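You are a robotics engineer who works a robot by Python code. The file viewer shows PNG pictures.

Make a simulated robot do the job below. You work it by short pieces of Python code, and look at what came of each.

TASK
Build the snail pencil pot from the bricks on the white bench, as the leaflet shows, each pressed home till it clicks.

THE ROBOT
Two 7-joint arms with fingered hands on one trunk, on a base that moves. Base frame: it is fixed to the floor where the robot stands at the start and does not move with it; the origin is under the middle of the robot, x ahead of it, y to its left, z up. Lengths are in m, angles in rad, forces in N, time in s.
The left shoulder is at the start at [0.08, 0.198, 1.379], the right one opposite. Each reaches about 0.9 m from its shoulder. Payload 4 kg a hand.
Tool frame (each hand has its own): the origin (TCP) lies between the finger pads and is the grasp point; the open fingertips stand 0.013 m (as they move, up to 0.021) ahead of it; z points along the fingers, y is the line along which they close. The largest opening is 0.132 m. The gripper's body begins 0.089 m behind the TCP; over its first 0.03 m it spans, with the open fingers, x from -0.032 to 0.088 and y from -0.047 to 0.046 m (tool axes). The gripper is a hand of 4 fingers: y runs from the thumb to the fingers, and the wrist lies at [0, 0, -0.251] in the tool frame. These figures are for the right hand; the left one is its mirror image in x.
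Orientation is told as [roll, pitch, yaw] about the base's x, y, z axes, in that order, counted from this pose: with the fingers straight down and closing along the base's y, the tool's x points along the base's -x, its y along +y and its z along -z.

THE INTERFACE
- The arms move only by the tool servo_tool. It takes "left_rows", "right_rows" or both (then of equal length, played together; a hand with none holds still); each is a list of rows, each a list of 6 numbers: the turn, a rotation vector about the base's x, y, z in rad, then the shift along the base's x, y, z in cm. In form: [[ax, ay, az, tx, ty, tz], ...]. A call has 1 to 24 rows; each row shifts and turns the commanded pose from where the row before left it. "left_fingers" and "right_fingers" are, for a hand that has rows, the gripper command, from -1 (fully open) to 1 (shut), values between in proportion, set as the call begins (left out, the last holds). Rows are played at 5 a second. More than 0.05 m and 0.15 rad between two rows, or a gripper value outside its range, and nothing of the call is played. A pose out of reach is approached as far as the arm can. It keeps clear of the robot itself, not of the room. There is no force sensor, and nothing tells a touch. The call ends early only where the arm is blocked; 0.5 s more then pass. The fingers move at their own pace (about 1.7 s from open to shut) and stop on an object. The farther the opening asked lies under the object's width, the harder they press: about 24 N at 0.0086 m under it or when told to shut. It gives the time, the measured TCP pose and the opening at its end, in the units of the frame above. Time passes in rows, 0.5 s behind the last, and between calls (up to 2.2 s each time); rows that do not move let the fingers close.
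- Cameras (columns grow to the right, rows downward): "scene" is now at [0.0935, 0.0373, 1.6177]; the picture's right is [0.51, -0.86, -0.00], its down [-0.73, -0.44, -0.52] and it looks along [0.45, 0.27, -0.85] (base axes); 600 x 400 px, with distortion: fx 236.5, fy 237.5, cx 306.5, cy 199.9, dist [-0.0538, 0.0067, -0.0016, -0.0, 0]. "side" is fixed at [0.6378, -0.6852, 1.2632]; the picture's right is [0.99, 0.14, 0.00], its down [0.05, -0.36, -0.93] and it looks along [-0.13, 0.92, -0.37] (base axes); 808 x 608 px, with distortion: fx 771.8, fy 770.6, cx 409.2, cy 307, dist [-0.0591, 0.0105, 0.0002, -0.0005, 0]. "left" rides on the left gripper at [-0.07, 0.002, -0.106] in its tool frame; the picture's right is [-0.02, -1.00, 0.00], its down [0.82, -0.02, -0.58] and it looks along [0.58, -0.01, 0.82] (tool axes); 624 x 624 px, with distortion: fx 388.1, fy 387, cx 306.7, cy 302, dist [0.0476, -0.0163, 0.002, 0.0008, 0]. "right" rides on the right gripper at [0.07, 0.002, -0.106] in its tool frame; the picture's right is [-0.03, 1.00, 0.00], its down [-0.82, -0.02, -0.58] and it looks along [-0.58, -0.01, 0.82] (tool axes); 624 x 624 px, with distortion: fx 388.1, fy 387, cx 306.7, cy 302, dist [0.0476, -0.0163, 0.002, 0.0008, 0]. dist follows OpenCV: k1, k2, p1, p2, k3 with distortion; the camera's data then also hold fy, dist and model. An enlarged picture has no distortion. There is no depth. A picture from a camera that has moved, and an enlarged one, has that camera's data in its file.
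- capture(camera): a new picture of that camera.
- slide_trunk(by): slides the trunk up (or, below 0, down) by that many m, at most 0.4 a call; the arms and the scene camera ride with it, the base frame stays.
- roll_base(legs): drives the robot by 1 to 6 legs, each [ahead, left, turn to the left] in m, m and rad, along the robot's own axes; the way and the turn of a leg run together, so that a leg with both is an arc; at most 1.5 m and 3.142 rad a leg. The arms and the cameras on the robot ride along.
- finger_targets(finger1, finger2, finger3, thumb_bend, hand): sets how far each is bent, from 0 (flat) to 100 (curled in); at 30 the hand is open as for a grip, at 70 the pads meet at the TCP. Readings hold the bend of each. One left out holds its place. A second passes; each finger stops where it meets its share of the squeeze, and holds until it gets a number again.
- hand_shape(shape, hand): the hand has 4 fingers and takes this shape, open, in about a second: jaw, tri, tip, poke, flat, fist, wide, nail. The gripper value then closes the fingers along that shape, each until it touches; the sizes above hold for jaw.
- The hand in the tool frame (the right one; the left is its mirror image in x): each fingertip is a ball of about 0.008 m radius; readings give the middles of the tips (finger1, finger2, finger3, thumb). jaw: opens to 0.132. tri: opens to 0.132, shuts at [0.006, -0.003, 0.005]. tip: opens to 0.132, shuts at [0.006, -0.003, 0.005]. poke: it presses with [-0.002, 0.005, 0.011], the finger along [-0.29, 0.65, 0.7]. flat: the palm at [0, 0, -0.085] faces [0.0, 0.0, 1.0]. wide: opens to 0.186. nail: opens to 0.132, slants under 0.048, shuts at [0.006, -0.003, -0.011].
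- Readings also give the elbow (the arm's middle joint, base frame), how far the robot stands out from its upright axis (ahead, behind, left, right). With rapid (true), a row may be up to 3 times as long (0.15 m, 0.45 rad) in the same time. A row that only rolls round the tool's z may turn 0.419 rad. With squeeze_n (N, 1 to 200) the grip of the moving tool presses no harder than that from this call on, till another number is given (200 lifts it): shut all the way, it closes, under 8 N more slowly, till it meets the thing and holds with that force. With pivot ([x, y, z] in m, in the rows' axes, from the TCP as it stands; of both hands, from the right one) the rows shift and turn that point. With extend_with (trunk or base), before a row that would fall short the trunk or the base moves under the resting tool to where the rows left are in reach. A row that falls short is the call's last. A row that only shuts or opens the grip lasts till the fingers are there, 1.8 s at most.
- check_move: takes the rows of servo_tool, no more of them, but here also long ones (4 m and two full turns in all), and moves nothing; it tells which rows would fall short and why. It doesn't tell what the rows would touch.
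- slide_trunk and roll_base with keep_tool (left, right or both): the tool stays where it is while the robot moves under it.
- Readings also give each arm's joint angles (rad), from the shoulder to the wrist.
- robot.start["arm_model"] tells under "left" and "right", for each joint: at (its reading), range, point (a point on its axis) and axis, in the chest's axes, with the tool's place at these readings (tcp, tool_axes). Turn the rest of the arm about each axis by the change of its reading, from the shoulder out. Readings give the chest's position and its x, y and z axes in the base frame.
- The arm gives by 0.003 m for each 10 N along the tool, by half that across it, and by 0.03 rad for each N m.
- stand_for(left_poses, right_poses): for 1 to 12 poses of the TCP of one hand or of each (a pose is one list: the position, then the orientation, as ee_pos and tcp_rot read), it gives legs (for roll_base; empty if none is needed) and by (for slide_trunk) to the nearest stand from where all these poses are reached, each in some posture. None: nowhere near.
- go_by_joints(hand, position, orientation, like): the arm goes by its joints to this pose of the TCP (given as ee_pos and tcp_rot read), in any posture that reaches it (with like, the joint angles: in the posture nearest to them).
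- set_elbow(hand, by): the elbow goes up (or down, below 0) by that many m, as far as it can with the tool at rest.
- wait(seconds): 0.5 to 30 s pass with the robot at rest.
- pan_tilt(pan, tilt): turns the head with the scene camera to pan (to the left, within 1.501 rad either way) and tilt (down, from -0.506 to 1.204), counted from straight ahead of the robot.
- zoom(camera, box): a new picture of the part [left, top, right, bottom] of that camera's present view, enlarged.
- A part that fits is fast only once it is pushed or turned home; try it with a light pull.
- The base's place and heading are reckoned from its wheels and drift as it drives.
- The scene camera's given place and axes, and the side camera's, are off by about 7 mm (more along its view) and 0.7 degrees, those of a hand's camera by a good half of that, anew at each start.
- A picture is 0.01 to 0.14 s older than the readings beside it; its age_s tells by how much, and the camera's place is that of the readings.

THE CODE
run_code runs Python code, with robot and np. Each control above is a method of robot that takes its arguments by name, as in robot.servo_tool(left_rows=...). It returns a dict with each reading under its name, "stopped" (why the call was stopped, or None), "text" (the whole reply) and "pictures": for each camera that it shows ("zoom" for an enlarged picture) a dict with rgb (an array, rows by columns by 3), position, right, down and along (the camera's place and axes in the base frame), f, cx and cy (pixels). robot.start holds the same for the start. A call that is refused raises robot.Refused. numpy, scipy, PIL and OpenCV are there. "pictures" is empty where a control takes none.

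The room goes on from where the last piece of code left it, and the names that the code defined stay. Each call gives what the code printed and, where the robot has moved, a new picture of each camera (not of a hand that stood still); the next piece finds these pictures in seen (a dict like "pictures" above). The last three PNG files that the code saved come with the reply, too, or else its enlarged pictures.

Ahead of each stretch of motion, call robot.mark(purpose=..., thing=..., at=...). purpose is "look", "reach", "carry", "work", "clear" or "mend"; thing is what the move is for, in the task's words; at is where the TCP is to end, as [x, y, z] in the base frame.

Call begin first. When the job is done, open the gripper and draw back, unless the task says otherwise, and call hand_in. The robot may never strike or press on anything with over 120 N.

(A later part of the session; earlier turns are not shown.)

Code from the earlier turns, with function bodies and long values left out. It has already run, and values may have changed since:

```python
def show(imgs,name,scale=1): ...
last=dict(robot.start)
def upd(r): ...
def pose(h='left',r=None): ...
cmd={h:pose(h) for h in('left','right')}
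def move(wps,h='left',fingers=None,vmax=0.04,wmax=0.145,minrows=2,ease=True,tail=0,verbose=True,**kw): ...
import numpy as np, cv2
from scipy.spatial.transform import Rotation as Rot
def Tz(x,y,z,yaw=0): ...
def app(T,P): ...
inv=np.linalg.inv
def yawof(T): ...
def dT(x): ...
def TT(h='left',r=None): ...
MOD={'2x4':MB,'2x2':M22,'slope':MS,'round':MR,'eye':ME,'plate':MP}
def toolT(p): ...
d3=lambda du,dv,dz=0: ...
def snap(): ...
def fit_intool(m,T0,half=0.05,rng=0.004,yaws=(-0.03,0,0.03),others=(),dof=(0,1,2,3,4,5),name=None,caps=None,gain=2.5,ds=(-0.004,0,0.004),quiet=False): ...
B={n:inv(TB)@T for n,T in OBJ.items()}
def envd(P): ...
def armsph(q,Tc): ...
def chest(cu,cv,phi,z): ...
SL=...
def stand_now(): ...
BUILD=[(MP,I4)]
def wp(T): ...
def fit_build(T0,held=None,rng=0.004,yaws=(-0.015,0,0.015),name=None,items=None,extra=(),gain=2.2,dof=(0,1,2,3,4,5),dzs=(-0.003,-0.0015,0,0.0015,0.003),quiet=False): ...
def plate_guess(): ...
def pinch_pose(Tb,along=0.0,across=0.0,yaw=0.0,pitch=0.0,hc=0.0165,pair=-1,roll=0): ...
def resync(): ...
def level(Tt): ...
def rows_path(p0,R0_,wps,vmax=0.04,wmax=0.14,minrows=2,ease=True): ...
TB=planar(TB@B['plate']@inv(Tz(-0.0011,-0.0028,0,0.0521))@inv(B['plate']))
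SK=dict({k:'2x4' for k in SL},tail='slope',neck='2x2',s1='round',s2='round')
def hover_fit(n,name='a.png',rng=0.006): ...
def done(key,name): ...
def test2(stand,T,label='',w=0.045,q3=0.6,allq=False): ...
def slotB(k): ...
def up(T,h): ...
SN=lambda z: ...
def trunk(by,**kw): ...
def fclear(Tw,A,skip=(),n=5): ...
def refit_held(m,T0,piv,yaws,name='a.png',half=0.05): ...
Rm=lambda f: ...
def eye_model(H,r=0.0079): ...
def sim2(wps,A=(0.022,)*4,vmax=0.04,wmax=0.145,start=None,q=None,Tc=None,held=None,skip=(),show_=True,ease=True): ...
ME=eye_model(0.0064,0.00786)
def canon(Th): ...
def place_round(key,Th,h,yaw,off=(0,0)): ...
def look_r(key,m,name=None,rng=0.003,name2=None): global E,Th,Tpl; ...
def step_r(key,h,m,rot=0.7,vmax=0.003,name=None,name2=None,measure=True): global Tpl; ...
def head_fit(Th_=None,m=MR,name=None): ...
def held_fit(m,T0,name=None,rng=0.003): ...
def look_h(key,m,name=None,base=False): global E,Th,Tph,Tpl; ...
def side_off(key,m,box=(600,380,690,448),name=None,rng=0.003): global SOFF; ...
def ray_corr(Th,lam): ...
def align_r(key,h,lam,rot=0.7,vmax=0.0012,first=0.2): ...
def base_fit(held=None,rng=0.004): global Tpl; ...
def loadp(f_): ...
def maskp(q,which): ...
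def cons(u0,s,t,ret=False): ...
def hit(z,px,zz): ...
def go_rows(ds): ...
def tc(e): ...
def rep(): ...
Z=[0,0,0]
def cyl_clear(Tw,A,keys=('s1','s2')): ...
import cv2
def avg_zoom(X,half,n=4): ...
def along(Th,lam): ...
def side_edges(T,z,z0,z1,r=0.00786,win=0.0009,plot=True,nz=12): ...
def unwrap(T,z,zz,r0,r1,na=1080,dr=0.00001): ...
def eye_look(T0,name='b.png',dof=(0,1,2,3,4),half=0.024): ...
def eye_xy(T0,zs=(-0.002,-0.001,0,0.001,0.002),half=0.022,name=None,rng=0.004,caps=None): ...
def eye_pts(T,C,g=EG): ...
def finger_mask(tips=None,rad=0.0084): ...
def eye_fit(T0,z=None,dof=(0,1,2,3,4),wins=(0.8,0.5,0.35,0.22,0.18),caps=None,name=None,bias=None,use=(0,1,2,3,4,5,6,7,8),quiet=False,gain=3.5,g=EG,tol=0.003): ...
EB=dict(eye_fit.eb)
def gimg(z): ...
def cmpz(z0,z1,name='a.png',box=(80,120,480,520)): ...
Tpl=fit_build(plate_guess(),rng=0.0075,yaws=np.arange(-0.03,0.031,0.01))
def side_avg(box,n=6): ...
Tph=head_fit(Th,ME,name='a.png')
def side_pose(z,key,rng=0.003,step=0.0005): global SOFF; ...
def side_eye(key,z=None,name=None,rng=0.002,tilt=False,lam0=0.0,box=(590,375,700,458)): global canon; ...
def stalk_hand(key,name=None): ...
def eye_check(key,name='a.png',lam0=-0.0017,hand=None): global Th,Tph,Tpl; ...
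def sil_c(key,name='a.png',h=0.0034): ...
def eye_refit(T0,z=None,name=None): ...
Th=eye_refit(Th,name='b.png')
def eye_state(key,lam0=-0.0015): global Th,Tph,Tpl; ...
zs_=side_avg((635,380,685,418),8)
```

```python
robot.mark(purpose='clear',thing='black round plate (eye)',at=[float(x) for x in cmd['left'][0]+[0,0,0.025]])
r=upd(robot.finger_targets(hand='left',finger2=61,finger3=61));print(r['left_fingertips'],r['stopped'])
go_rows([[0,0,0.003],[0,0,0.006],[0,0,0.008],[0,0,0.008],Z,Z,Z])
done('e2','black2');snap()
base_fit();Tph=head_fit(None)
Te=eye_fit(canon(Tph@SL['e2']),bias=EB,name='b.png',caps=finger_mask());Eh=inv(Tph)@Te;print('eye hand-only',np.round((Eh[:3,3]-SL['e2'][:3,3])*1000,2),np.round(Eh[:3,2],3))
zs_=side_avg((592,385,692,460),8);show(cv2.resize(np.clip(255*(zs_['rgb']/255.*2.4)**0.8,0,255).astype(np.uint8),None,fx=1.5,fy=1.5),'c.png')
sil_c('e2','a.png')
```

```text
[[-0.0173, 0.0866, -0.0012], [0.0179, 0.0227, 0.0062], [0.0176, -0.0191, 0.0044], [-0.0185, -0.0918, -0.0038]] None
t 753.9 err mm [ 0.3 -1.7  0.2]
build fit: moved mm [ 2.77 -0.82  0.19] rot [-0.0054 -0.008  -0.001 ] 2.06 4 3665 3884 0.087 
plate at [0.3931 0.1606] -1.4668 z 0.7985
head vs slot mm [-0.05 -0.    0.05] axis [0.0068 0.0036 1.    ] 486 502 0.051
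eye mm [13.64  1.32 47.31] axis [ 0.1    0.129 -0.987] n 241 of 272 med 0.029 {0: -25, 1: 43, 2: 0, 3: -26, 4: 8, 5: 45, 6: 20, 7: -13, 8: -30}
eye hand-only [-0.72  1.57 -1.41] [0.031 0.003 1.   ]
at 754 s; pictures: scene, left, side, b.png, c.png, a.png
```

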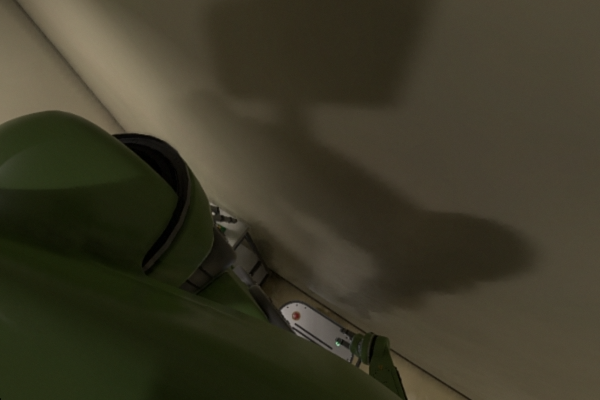

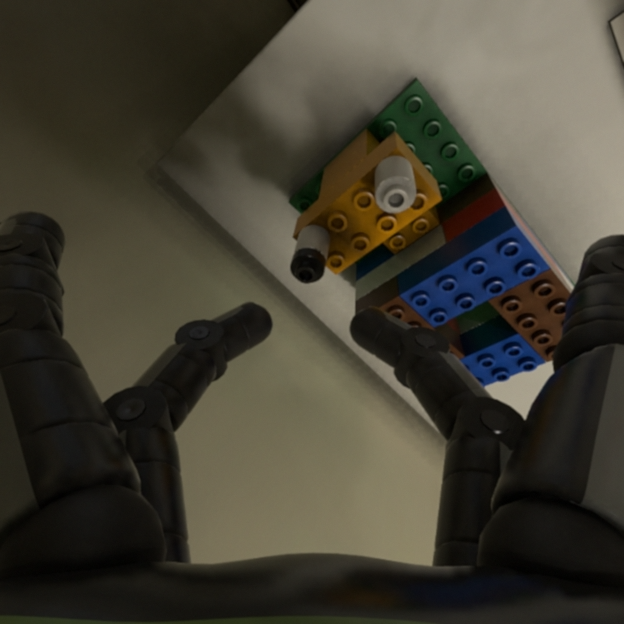

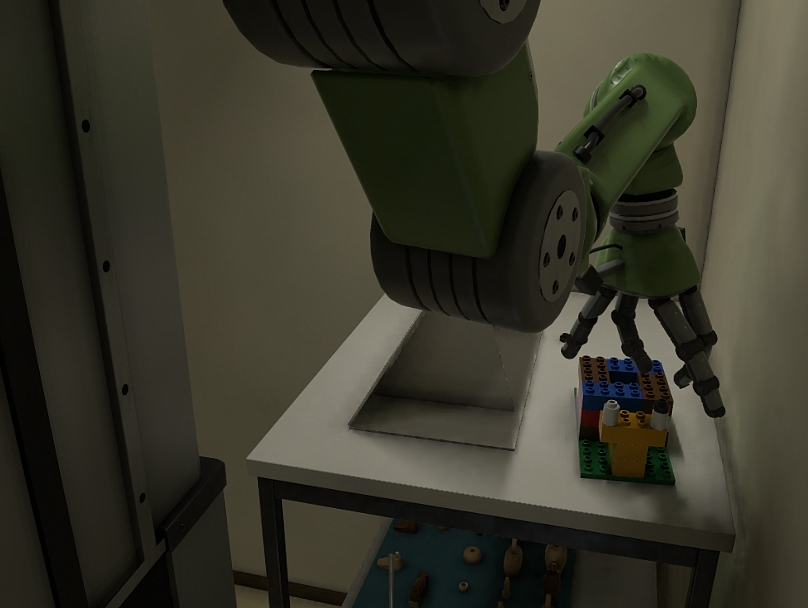

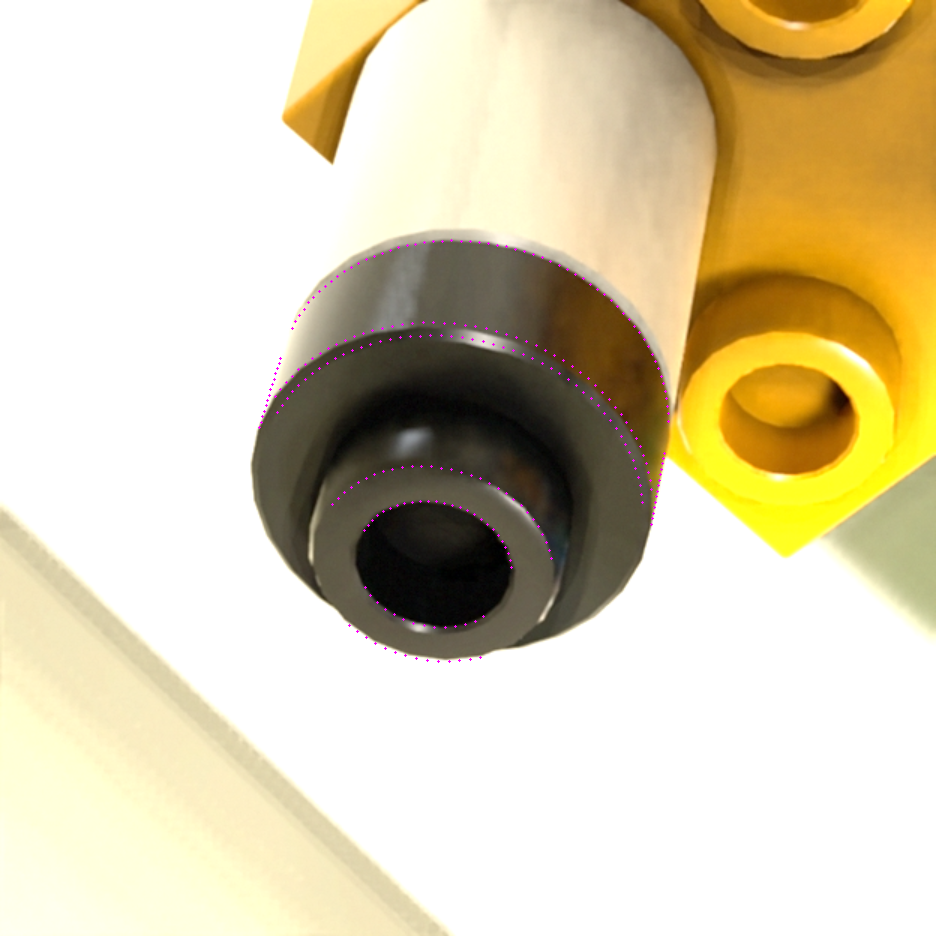

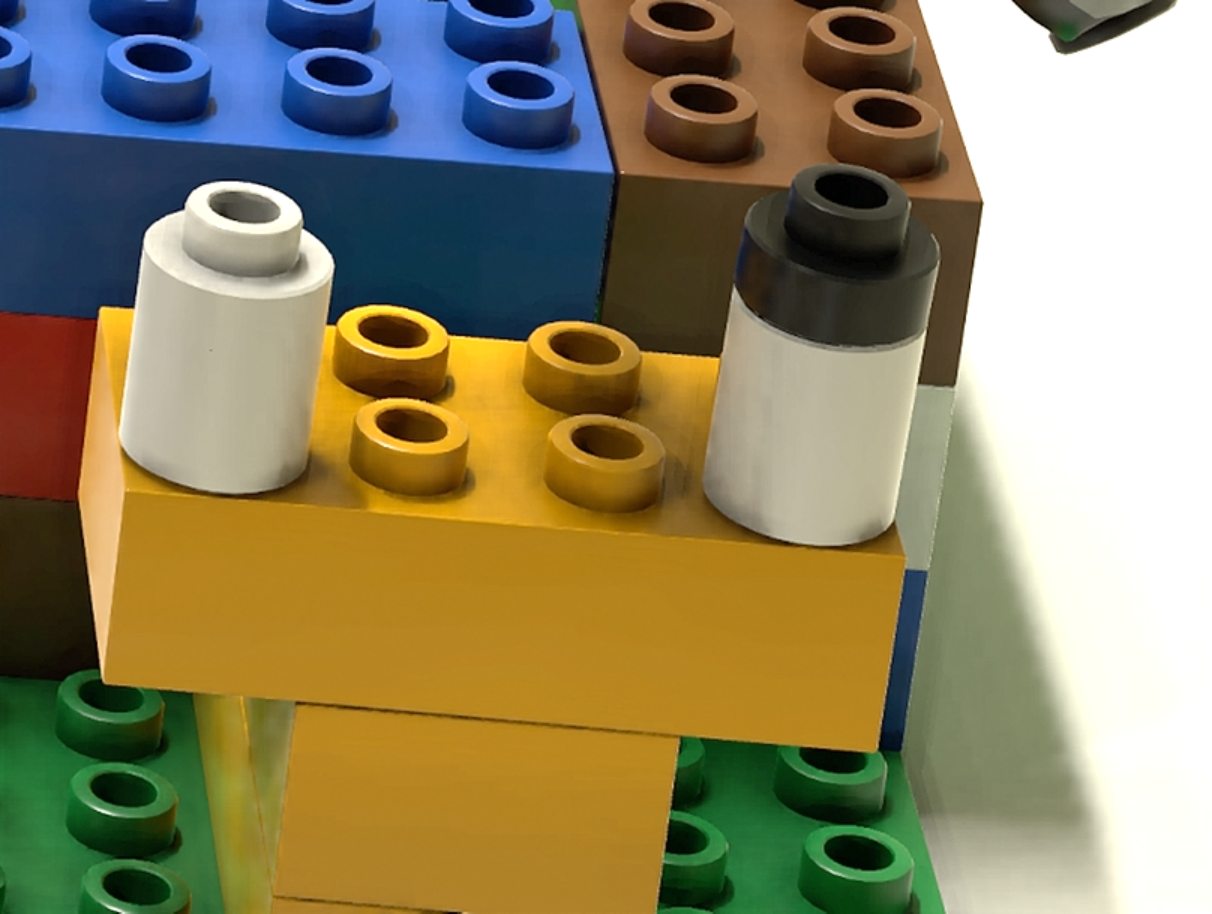

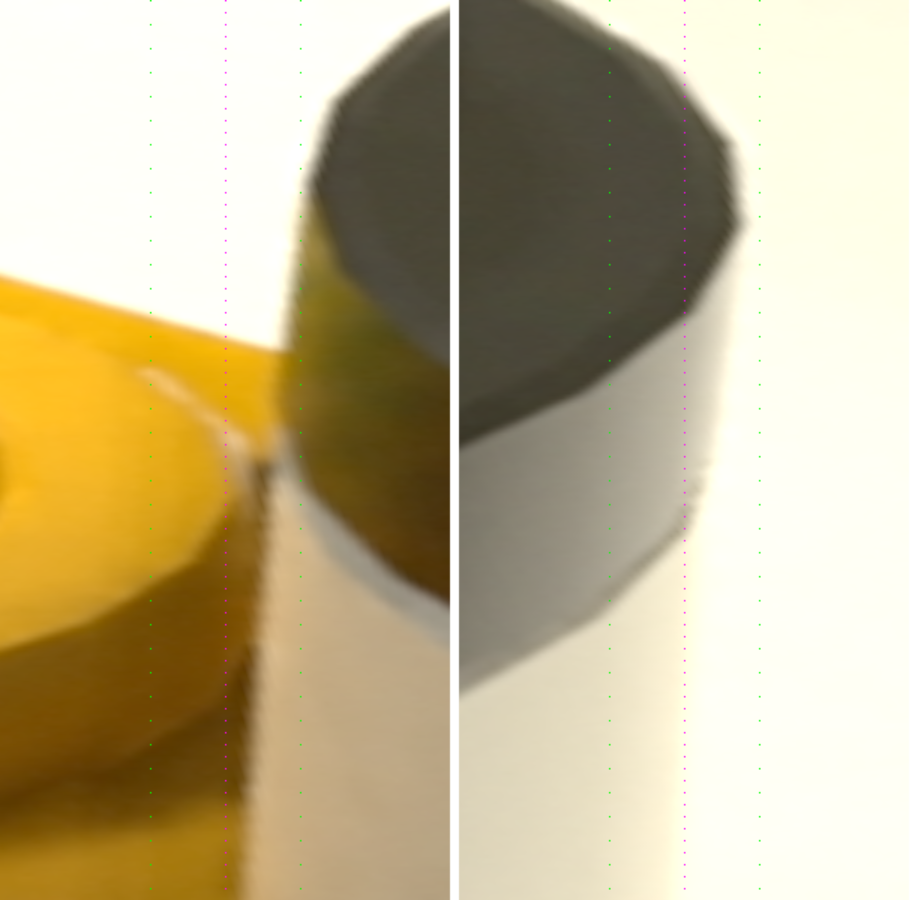

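```python
A4=(0.088,0.024,0.024,0.092);resync();print(last['left_fingertips'],stand_now(),B['black1'][:2,3])
for yaw in(1.8,2.0,2.2):
  for z in(1.28,1.26):
    T=pinch_pose(B['black1'],yaw=yaw,pitch=0.13,hc=0.0133,pair=1);test2(SN(z),T,f'y{yaw} z{z}',w=0.04,q3=1.0)
  fclear(TB@T,A4,skip=('black1',))
KP1=dict(yaw=2.0,pitch=0.13,pair=1)
Tg=TB@pinch_pose(B['black1'],hc=0.0133,**KP1)
Tw=up(Tg,0.045+0.14);Tw[:3,3]+=d3(0.025,-0.02)
W=[wp(Tw)];q=sim2(W,A=A4)
rows,_,_=rows_path(*cmd['left'],W,0.04,0.145);print(robot.check_move(left_rows=rows)['text'][:300])
for dz in(0.035,0.07,0.105,0.14):
    Tb_=inv(TB)@up(Tw,-dz);Tc=chest(*SN(1.415-dz));S,ra=armsph(q,Tc);print(dz,np.round((envd(S)-ra[:,None]).min(0)*1000),end=' ');fclear(up(Tw,-dz),A4,n=3)
q=sim2([wp(up(Tg,0.03)),wp(Tg)],A=A4,vmax=0.015,start=wp(up(Tw,-0.14)),q=q,Tc=chest(*SN(1.275)),skip=('black1',))
```

```text
[[-0.0173, 0.0866, -0.0012], [0.0179, 0.0233, 0.0059], [0.0174, -0.0231, 0.0053], [-0.0179, -0.0906, -0.003]] [ 0.2193 -0.4234  0.0201] [0.3111 0.4066]
y1.8 z1.28   r=0.58 D=0.621 err=0 q [ 1.5   0.77  0.56  0.04  0.39 -1.49 -0.85] arm [132. 212.  33.] hand [127. 199.  33.]
y1.8 z1.26   r=0.58 D=0.615 err=0 q [ 1.5   0.74  0.65  0.04  0.42 -1.56 -0.83] arm [132. 212.  29.] hand [127. 199.  33.]
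hand clearance mm {'bench': -0.2, 'leaflet': 33.6, 'k': 71.5, 'i': 74.9, 'tail': 81.8}
y2.0 z1.28   r=0.59 D=0.625 err=0 q [ 1.49  0.81  0.51  0.04  0.37 -1.49 -0.63] arm [123. 209.  40.] hand [122. 189.  38.]
y2.0 z1.26   r=0.59 D=0.618 err=0 q [ 1.49  0.77  0.61  0.04  0.4  -1.56 -0.6 ] arm [123. 209.  36.] hand [122. 189.  38.]
hand clearance mm {'bench': -0.2, 'leaflet': 38.2, 'k': 74.4, 'i': 75.2, 'tail': 81.6}
y2.2 z1.28   r=0.59 D=0.630 err=0 q [ 1.47  0.88  0.43  0.04  0.34 -1.49 -0.41] arm [114. 204.  47.] hand [104. 180.  44.]
y2.2 z1.26   r=0.59 D=0.624 err=0 q [ 1.47  0.83  0.53  0.04  0.37 -1.56 -0.38] arm [114. 204.  42.] hand [104. 180.  44.]
hand clearance mm {'bench': -0.2, 'leaflet': 42.9, 'i': 81.1, 'k': 81.6, 'tail': 84.9}
0 [0.409 0.076 0.928] q [ 1.29 -0.65  1.06  1.39 -2.16 -1.22] e0 arm w/l 82 127 hand w/l 34 103 e2 26  
1 [0.404 0.098 0.933] q [ 1.31 -0.59  1.07  1.33 -2.16 -1.16] e0 arm w/l 84 125 hand w/l 33 90 e2 33  
2 [0.396 0.134 0.942] q [ 1.34 -0.48  1.08  1.24 -2.17 -1.05] e0 arm w/l 88 119 hand w/l 32 73 e2 50  
3 [0.388 0.171 0.951] q [ 1.37 -0.36  1.07  1.13 -2.17 -0.94] e0 arm w/l 90 114 hand w/l 33 62 e2 68  
4 [0.38  0.207 0.96 ] q [ 1.38 -0.23  1.04  1.03 -2.15 -0.84] e0 arm w/l 92 110 hand w/l 35 61 k 80  
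5 [0.372 0.243 0.968] q [ 1.4  -0.08  1.    0.92 -2.13 -0.73] e0 arm w/l 94 103 hand w/l 39 69 i 92  
6 [0.364 0.279 0.977] q [ 1.41  0.08  0.93  0.81 -2.09 -0.63] e0 arm w/l 95 100 hand w/l 44 61 i 105  
7 [0.356 0.315 0.986] q [ 1.43  0.25  0.84  0.69 -2.04 -0.54] e0 arm w/l 96 107 hand w/l 51 54 k 134  
8 [0.35  0.341 0.992] q [ 1.43  0.39  0.75  0.6  -2.   -0.48] e0 arm w/l 97 117 hand w/l 57 50 k 148  
9 [0.347 0.357 0.996] q [ 1.44  0.49  0.68  0.55 -1.96 -0.44] e0 arm w/l 97 125 hand w/l 62 48 k 157  
10 [0.345 0.366 0.998] q [ 1.44  0.55  0.64  0.51 -1.94 -0.42] e0 arm w/l 97 129 hand w/l 64 47 k 162  
11 [0.344 0.37  0.999] q [ 1.44  0.57  0.62  0.5  -1.93 -0.41] e0 arm w/l 98 131 hand w/l 65 46 k 164  
every row is in reach
left fingertips at the last pose, as now bent (base frame): [[0.837, 0.324, 0.998], [0.765, 0.34, 0.996], [0.721, 0.326, 0.997], [0.667, 0.271, 1.0]]
0.035 [ 98. 229. 103.] hand clearance mm {'leaflet': 62.9, 'wall': 65.4, 'k': 141.0}
0.07 [ 98. 229.  78.] hand clearance mm {'wall': 65.4, 'leaflet': 65.5, 'black1': 110.5}
0.105 [ 98. 229.  59.] hand clearance mm {'wall': 65.4, 'leaflet': 75.9, 'black1': 76.4}
0.14 [ 98. 229.  45.] hand clearance mm {'black1': 43.3, 'bench': 44.8, 'wall': 65.4}
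0 [0.342 0.372 0.858] q [ 1.44  0.59  0.61  0.49 -1.92 -0.42] e0 arm w/l 100 45 hand w/l 68 75 i 91  
1 [0.337 0.376 0.855] q [ 1.45  0.61  0.57  0.48 -1.9  -0.44] e0 arm w/l 105 42 hand w/l 73 68 i 91  
2 [0.328 0.383 0.85 ] q [ 1.47  0.66  0.52  0.46 -1.85 -0.47] e0 arm w/l 114 38 hand w/l 81 56 k 92  
3 [0.319 0.389 0.844] q [ 1.49  0.72  0.46  0.44 -1.81 -0.51] e0 arm w/l 122 33 hand w/l 90 44 k 93  
4 [0.319 0.39  0.833] q [ 1.49  0.73  0.42  0.43 -1.77 -0.53] e0 arm w/l 123 32 hand w/l 90 42 k 85  
5 [0.319 0.39  0.824] q [ 1.49  0.75  0.39  0.43 -1.74 -0.54] e0 arm w/l 123 32 hand w/l 90 40 k 80  
6 [0.319 0.39  0.818] q [ 1.49  0.75  0.37  0.42 -1.72 -0.55] e0 arm w/l 123 31 hand w/l 90 39 k 77  
7 [0.319 0.39  0.815] q [ 1.49  0.76  0.35  0.42 -1.7  -0.55] e0 arm w/l 123 31 hand w/l 90 38 k 75  
8 [0.319 0.39  0.814] q [ 1.49  0.76  0.35  0.42 -1.7  -0.55] e0 arm w/l 123 31 hand w/l 90 38 k 74
at 754 s; pictures: scene, side
```

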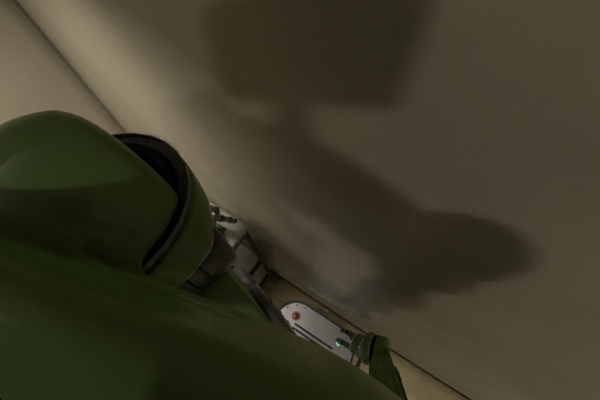

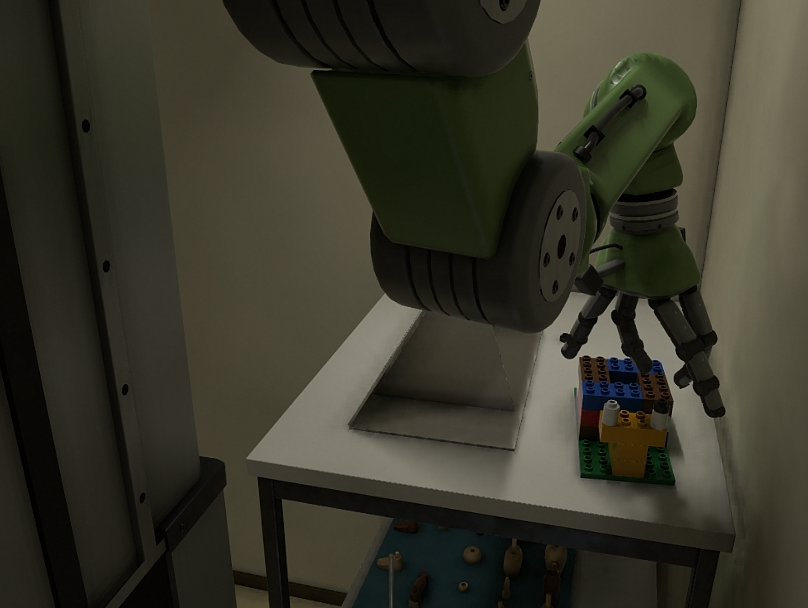

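```python
robot.mark(purpose='reach',thing='second black round plate (eye)',at=[float(x) for x in Tg[:3,3]])
r=move(W)
if not r['stopped']:
    Rk=cmd['left'][1];r=trunk(-0.14);cmd['left']=(cmd['left'][0],Rk);print(app(inv(TB),pose()[0]),last['left_joint angles'])
    if not r['stopped'] and abs(pose()[0][2]-(Tw[2,3]-0.14))<0.01:
        resync();r=move([wp(up(Tg,0.025))],vmax=0.015,tail=3)
        Tt=hover_fit('black1',rng=0.008)
        Te=eye_fit(canon(ray_corr(Tt,-0.0014)),bias=EB,dof=(0,1,2),caps=finger_mask());print('eye z (true scale)',(TT()@ray_corr(Te,-0.0015))[2,3],(toolT(seen['left'])@ray_corr(Te,-0.0015))[2,3])
```

```text
t 756.8 rows 12 pos [0.7489 0.3152 0.9984] err mm [ 0.9  0.1 -0.8] rot err [-0.0037  0.002   0.0011] open 0.1627 q [1.44, 0.559, 0.668, 0.466, 0.557, -1.927, -0.41]
trunk 758.9 None [0.5194, -0.4519, 1.2769] [0.7493, 0.3141, 0.8584]
[0.3453 0.369  0.8584] [1.438, 0.564, 0.63, 0.503, 0.559, -1.932, -0.41]
t 761.0 rows 10 pos [0.726  0.3407 0.8389] err mm [ 0.2  2.6 -0.3] rot err [-0.0019 -0.0006 -0.0033] open 0.1627 q [1.487, 0.719, 0.447, 0.433, 0.496, -1.789, -0.52]
fit mm [13.21 -0.71 43.53] rot [-0.1278 -0.0823  1.9935] 1.077 3.94 132 147 0.052
black1 vs map mm [-0.8  2.4 -0.9] 0.0
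eye mm [12.32 -0.67 41.98] axis [ 0.128  0.    -0.992] n 217 of 272 med 0.027 {0: 4, 1: -12, 2: -124, 3: -4, 4: 31, 5: -17, 6: 16, 7: 7, 8: 6}
eye z (true scale) 0.8000320883866141 0.7997094704305581
at 761 s; pictures: scene, right, left, side, a.png
```

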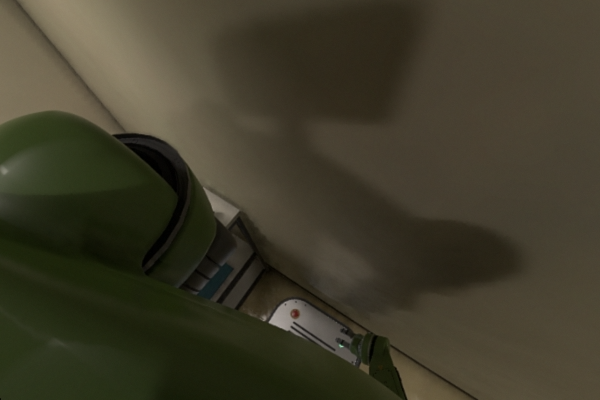

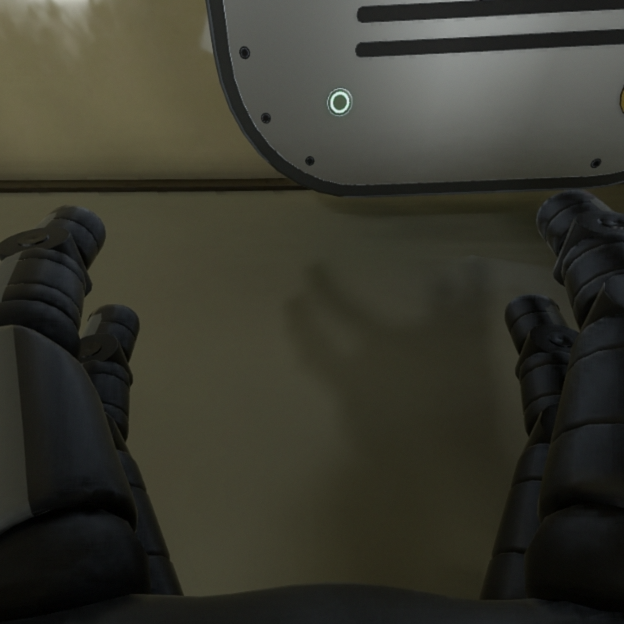

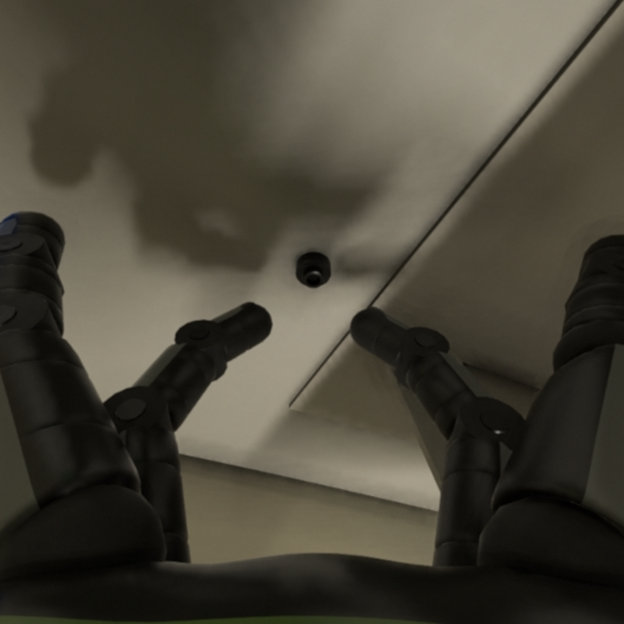

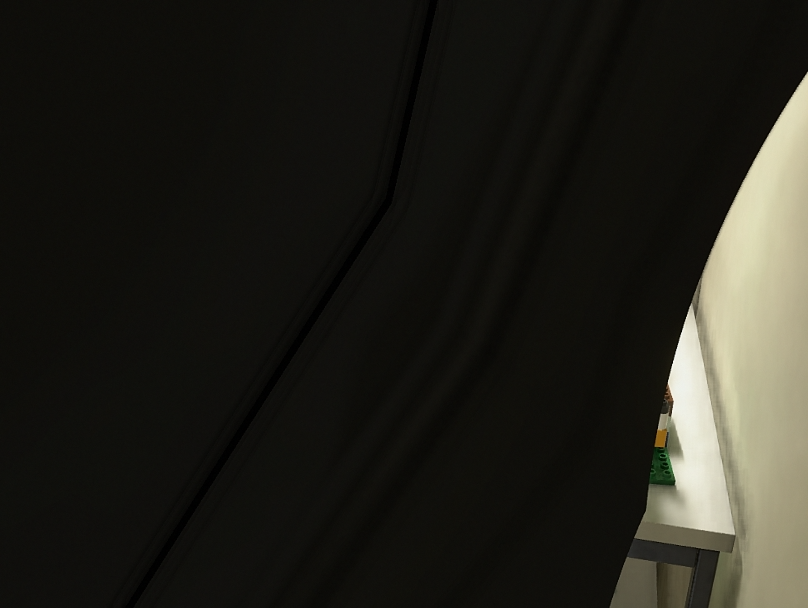

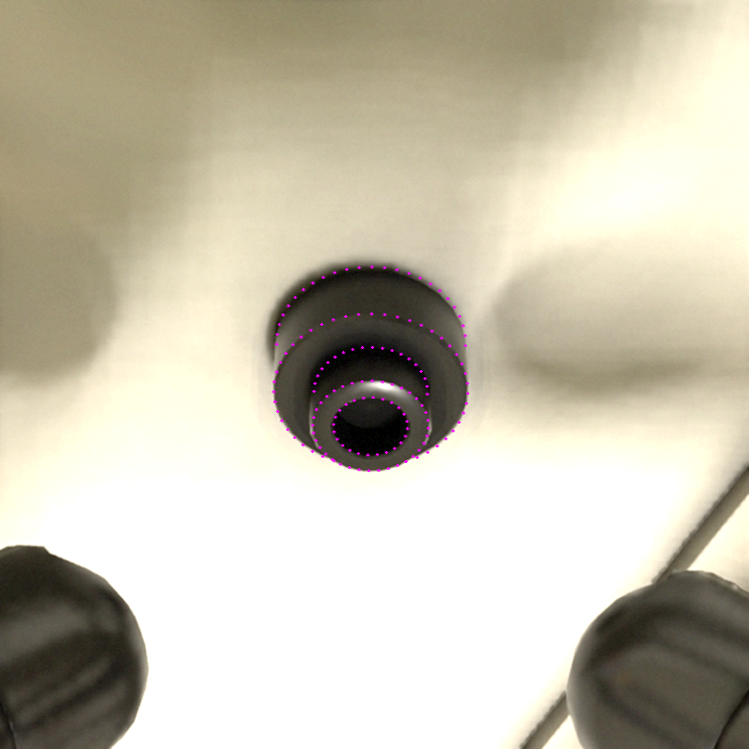

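```python
resync();Tb=level(ray_corr(Te,-0.0015));Tb=Tz(*Tb[:3,3],yawof(TB))
Tg=pinch_pose(Tb,hc=0.0133,**KP1);p,R=cmd['left'];mid=Tg[:3,3].copy();mid[2]=p[2]+0.3*(mid[2]-p[2]);print(np.round((Tg[:3,3]-p)*1000,1),Rot.from_matrix(Tg[:3,:3]@R.T).as_rotvec())
robot.mark(purpose='reach',thing='second black round plate (eye)',at=[float(x) for x in Tg[:3,3]])
r=move([(mid,Tg[:3,:3]),wp(Tg)],vmax=0.006,wmax=0.03,tail=3,squeeze_n=12)
def pre_pinch(T0):
    snap();T1=fit_intool(ME,T0,half=0.025,dof=(0,1,2),yaws=(0,),rng=0.003,quiet=True)
    z=avg_zoom(app(T1,[0,0,0.005]),0.018,4);T2=eye_fit(canon(ray_corr(T1,-0.0014)),z=z,bias=EB,dof=(0,1,2),caps=[],use=(0,1,3,4,5,6,7,8),name='a.png')
    tp=app(inv(ray_corr(T2,-0.0015)),[0.018,0,0.005]);print('pair centre in part (true scale) mm',np.round(tp*1000,2),'eye z',(TT()@ray_corr(T2,-0.0015))[2,3],last['left_fingertips']);return T2,tp,z
Tfree1,tp,Zfree1=pre_pinch(inv(Tg)@Tb)
```

```text
[ -0.1  -1.8 -22.9] [ 0. -0.  0.]
t 762.7 rows 8 pos [0.726  0.3381 0.8165] err mm [ 0.9 -0.3  0.7] rot err [-0.0019 -0.0006 -0.0033] open 0.1627 q [1.487, 0.733, 0.387, 0.424, 0.463, -1.717, -0.548]
eye mm [17.29 -0.22 20.45] axis [ 0.13   0.    -0.992] n 212 of 222 med 0.029 {0: 6, 1: -27, 3: 8, 4: 21, 5: -99, 6: 5, 7: 11, 8: 5}
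pair centre in part (true scale) mm [-0.28 -0.19 14.31] eye z 0.7995301032755167 [[-0.0173, 0.0866, -0.0012], [0.0179, 0.0233, 0.0059], [0.0174, -0.0231, 0.0053], [-0.0179, -0.0906, -0.003]]
at 763 s; pictures: scene, left, side, a.png
```

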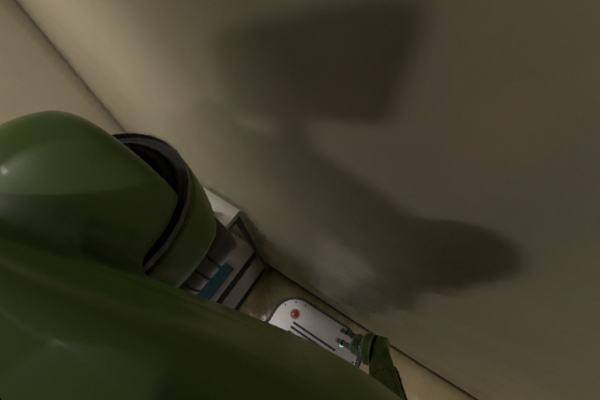

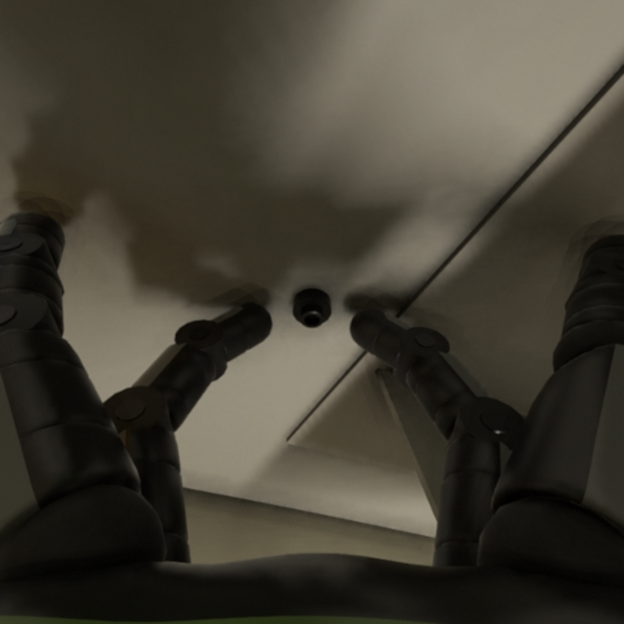

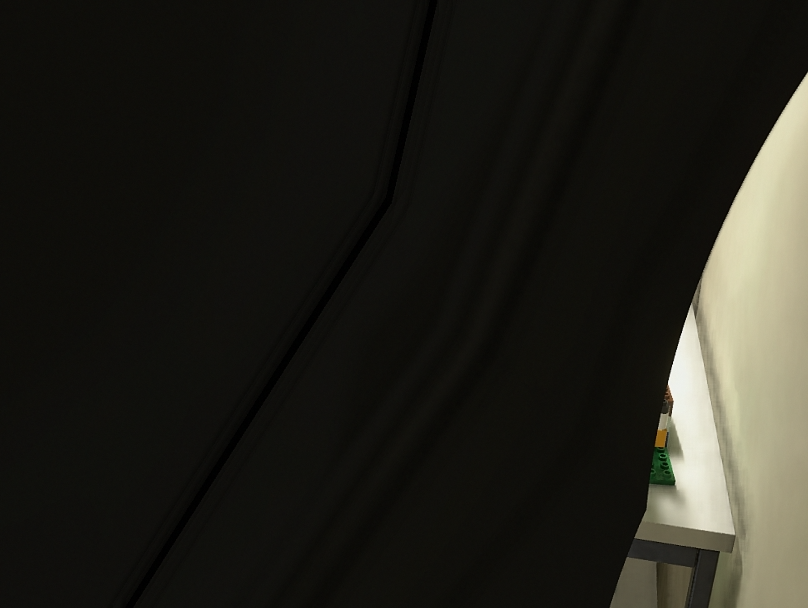

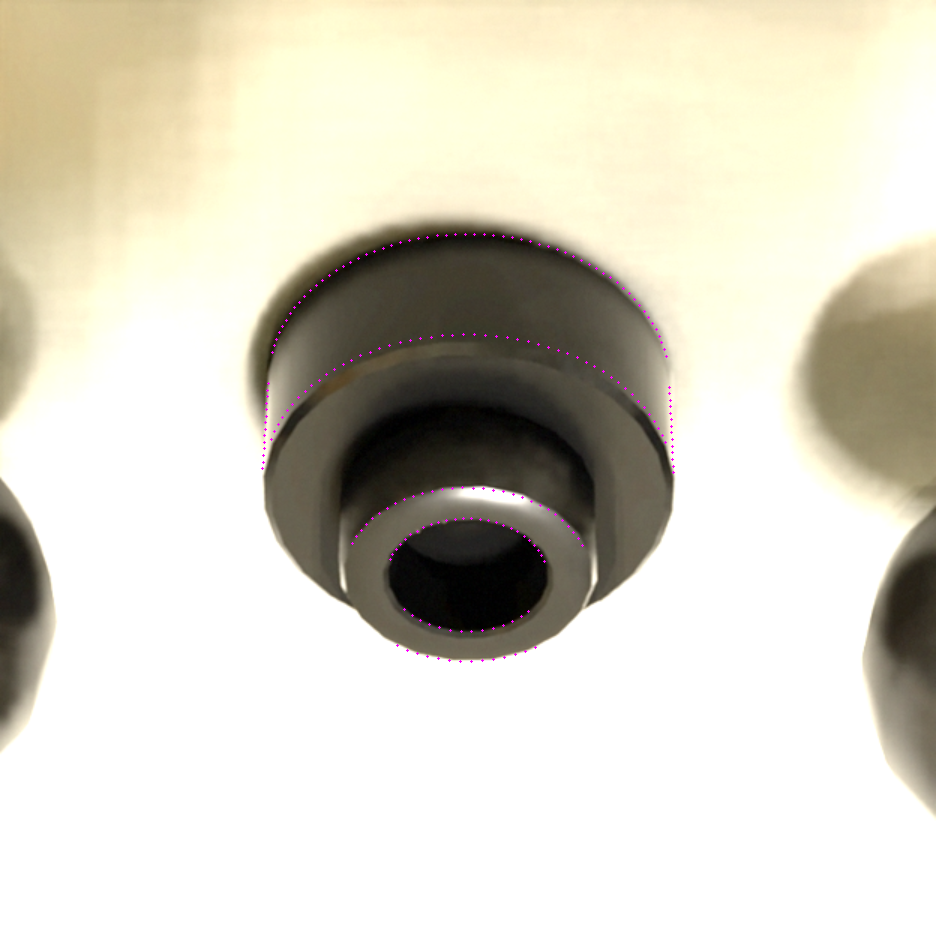

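```python
p,R=cmd['left'];r=move([(p+[0,0,-0.0015],None)],vmax=0.002,ease=False,tail=2)
Tfree1,tp,Zfree1=pre_pinch(Tfree1@Tz(0,0,0.0015))
if 0.0115<tp[2]<0.0137 and abs(tp[0])<0.0012 and abs(tp[1])<0.0015:
    r=upd(robot.finger_targets(hand='left',finger2=70,finger3=70));print(r['left_fingertips'],r['left_bend'],r['stopped'])
    r=upd(robot.wait(seconds=0.7));print(r['left_fingertips'],r['left_bend'],r['left_ee_pos'],cmd['left'][0])
    robot.mark(purpose='carry',thing='second black round plate (eye)',at=[float(x) for x in (TB@slotB('e1'))[:3,3]+[0,0,0.02]])
    p,R=cmd['left'];r=move([(p+[0,0,0.007],None)],vmax=0.0015,ease=False,tail=3);print(r['left_fingertips'],r['left_bend'])
    snap();XZ=app(Tfree1,[0,0,0.003]);z=avg_zoom(XZ,0.018,4);show(cv2.resize(np.clip(255*(z['rgb']/255.*3)**0.8,0,255).astype(np.uint8),None,fx=1.5,fy=1.5),'b.png')
```

```text
t 763.6 rows 4 pos [0.7262 0.3371 0.8146] err mm [ 1.1 -1.3  0.3] rot err [-0.0019 -0.0006 -0.0033] open 0.1627 q [1.487, 0.733, 0.386, 0.424, 0.461, -1.714, -0.55]
eye mm [17.63  0.15 19.11] axis [ 0.13   0.    -0.992] n 212 of 222 med 0.031 {0: 8, 1: -27, 3: 19, 4: 23, 5: -118, 6: 19, 7: 7, 8: 6}
pair centre in part (true scale) mm [-0.45  0.18 12.94] eye z 0.7989950164193472 [[-0.0173, 0.0866, -0.0012], [0.0179, 0.0233, 0.0059], [0.0174, -0.0231, 0.0053], [-0.0179, -0.0906, -0.003]]
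[[-0.0173, 0.0866, -0.0012], [0.0187, 0.0112, 0.0062], [0.0182, -0.012, 0.0069], [-0.0179, -0.0906, -0.003]] [18.0, 67.0, 67.0, 22.0] None
[[-0.0173, 0.0866, -0.0012], [0.0183, 0.0082, 0.0058], [0.0169, -0.0095, 0.0065], [-0.0179, -0.0923, -0.003]] [18.0, 69.0, 69.0, 21.0] [0.7255, 0.3385, 0.8164] [0.7251 0.3384 0.8143]
t 767.2 rows 8 pos [0.727  0.3378 0.8222] err mm [ 1.9 -0.6  0.9] rot err [-0.0015  0.0016 -0.0051] open 0.1635 q [1.487, 0.717, 0.415, 0.431, 0.473, -1.742, -0.538]
[[-0.0173, 0.0866, -0.0012], [0.0183, 0.0082, 0.0058], [0.0169, -0.0095, 0.0065], [-0.0179, -0.0923, -0.003]] [18.0, 69.0, 69.0, 21.0]
at 767 s; pictures: scene, left, side, a.png, b.png
```

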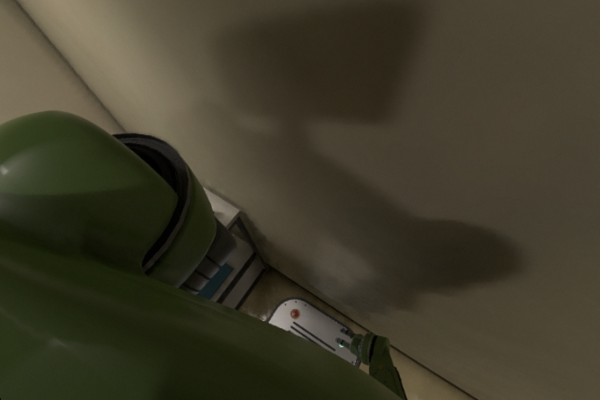

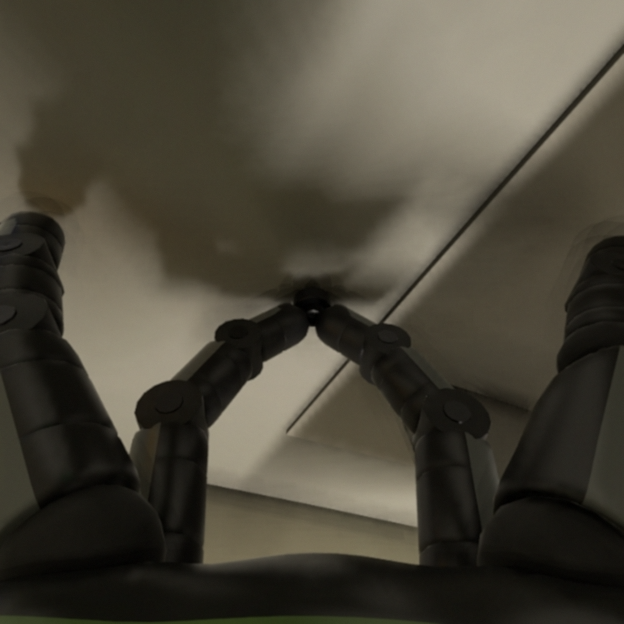

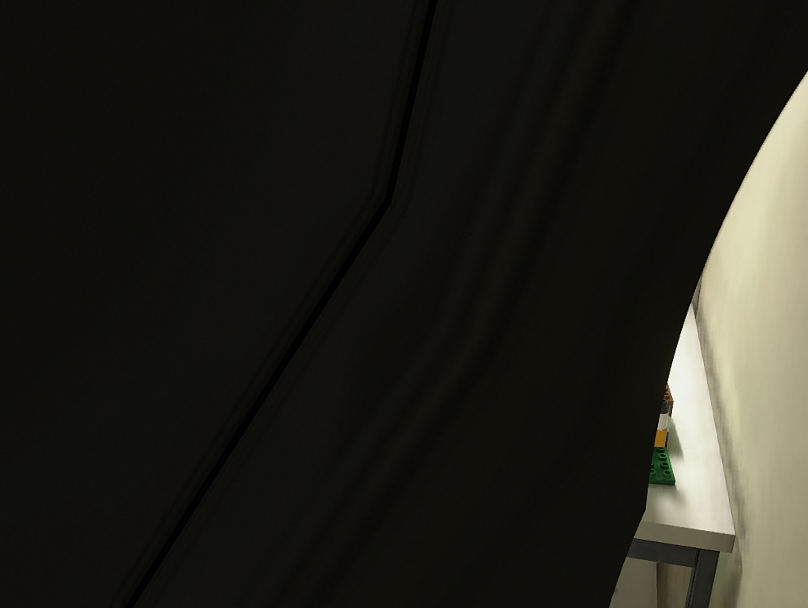

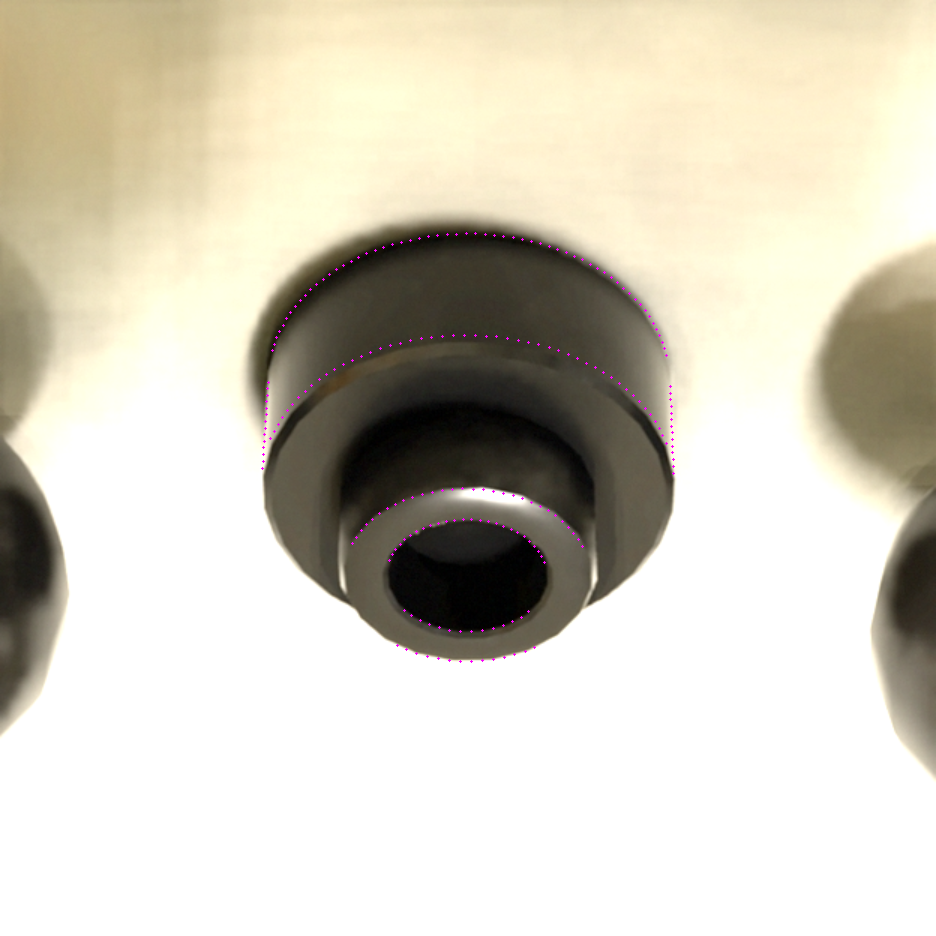

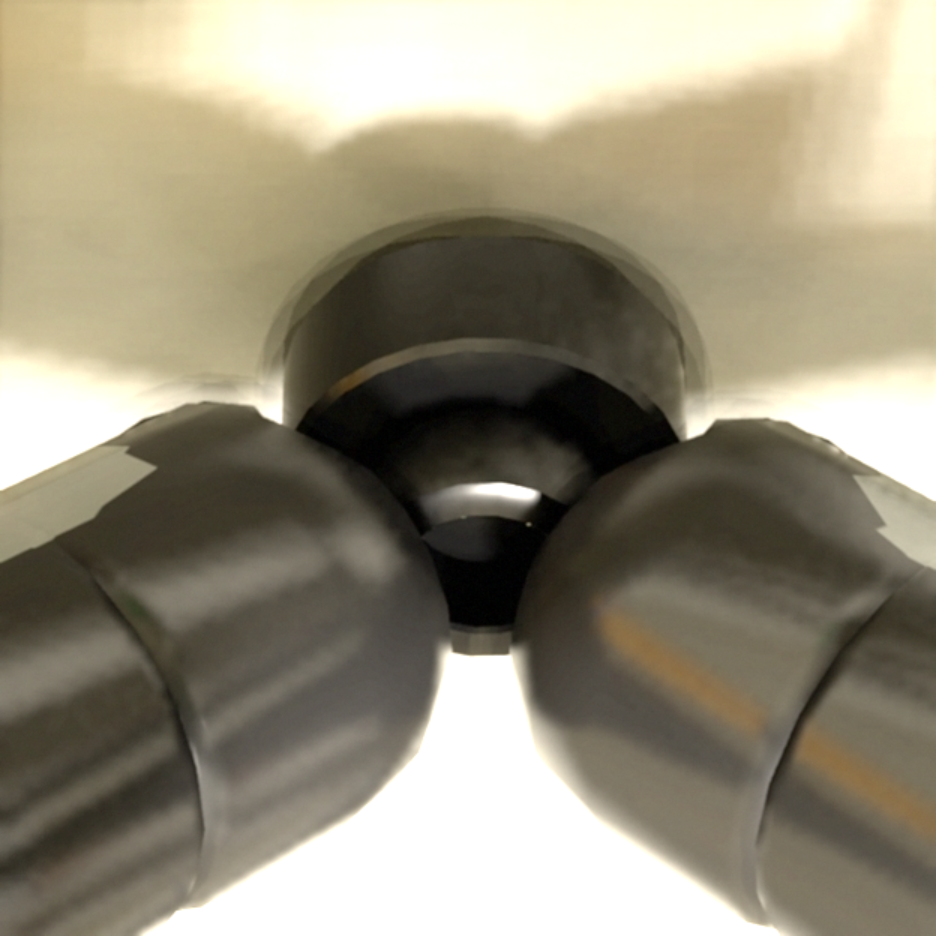

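```python
del B['black1'];Zh=z
T0=Tfree1@Tz(0,0,-0.002);T0[1,3]=-0.0006
Th=eye_refit(canon(T0),z=z);print('tips in part',np.round(app(inv(ray_corr(Th,-0.0015)),np.array(last['left_fingertips'][1:3]))*1000,1).tolist(),'bottom z',(TT()@Th)[2,3])
p,R=cmd['left'];r=move([(p+d3(0.03,-0.02,0.004),None)],vmax=0.012,tail=1);print(r['left_fingertips'],r['left_bend'])
snap();z=avg_zoom(XZ,0.018,4);cmpz(Zh,z,name='c.png');Tx=eye_fit(Th,z=z,bias=EB,dof=(0,1),use=(0,1,2),caps=finger_mask(rad=0.0078),wins=(1.2,0.8,0.5,0.3,0.2));print(np.round((Tx[:3,3]-Th[:3,3])*1000,2))
if np.linalg.norm(Tx[:3,3]-Th[:3,3])<0.0003:
    Rk=cmd['left'][1];r=trunk(0.139);cmd['left']=(cmd['left'][0],Rk);print(app(inv(TB),pose()[0]),last['left_fingertips'])
    snap();z=avg_zoom(XZ,0.018,6);Zh3=z;Th=eye_refit(Th,z=z,name='a.png')
```

```text
eye mm [17.61 -0.45 21.58] axis [ 0.125 -0.002 -0.992] n 142 of 146 med 0.023 {0: 6, 1: -1, 2: 10, 3: 8, 4: -1, 7: -3, 8: -4}
tips in part [[-0.3, -8.6, 14.6], [-1.6, 9.1, 13.8]] bottom z 0.8030666983150649
t 769.1 rows 8 pos [0.7538 0.3125 0.8272] err mm [ 1.6 -2.2  1.9] rot err [-0.0015  0.0016 -0.0051] open 0.1635 q [1.431, 0.581, 0.552, 0.489, 0.506, -1.826, -0.449]
[[-0.0173, 0.0866, -0.0012], [0.0183, 0.0082, 0.0058], [0.0169, -0.0095, 0.0065], [-0.0184, -0.092, -0.0039]] [18.0, 69.0, 69.0, 21.0]
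eye mm [17.66 -0.45 21.59] axis [ 0.125 -0.002 -0.992] n 114 of 116 med 0.054 {0: -96, 1: 31, 2: 43}
[0.05 0.   0.01]
trunk 771.3 None [0.5191, -0.4525, 1.4138] [0.7535, 0.3142, 0.9649]
[0.3494 0.3697 0.9649] [[-0.0173, 0.0866, -0.0012], [0.0183, 0.0082, 0.0058], [0.0169, -0.0095, 0.0065], [-0.0184, -0.092, -0.0039]]
eye mm [17.27 -0.36 20.35] axis [ 0.081 -0.006 -0.997] n 137 of 144 med 0.019 {0: -4, 1: -9, 2: 14, 3: -26, 4: 42, 7: 8}
at 771 s; pictures: scene, right, left, side, c.png, a.png
```

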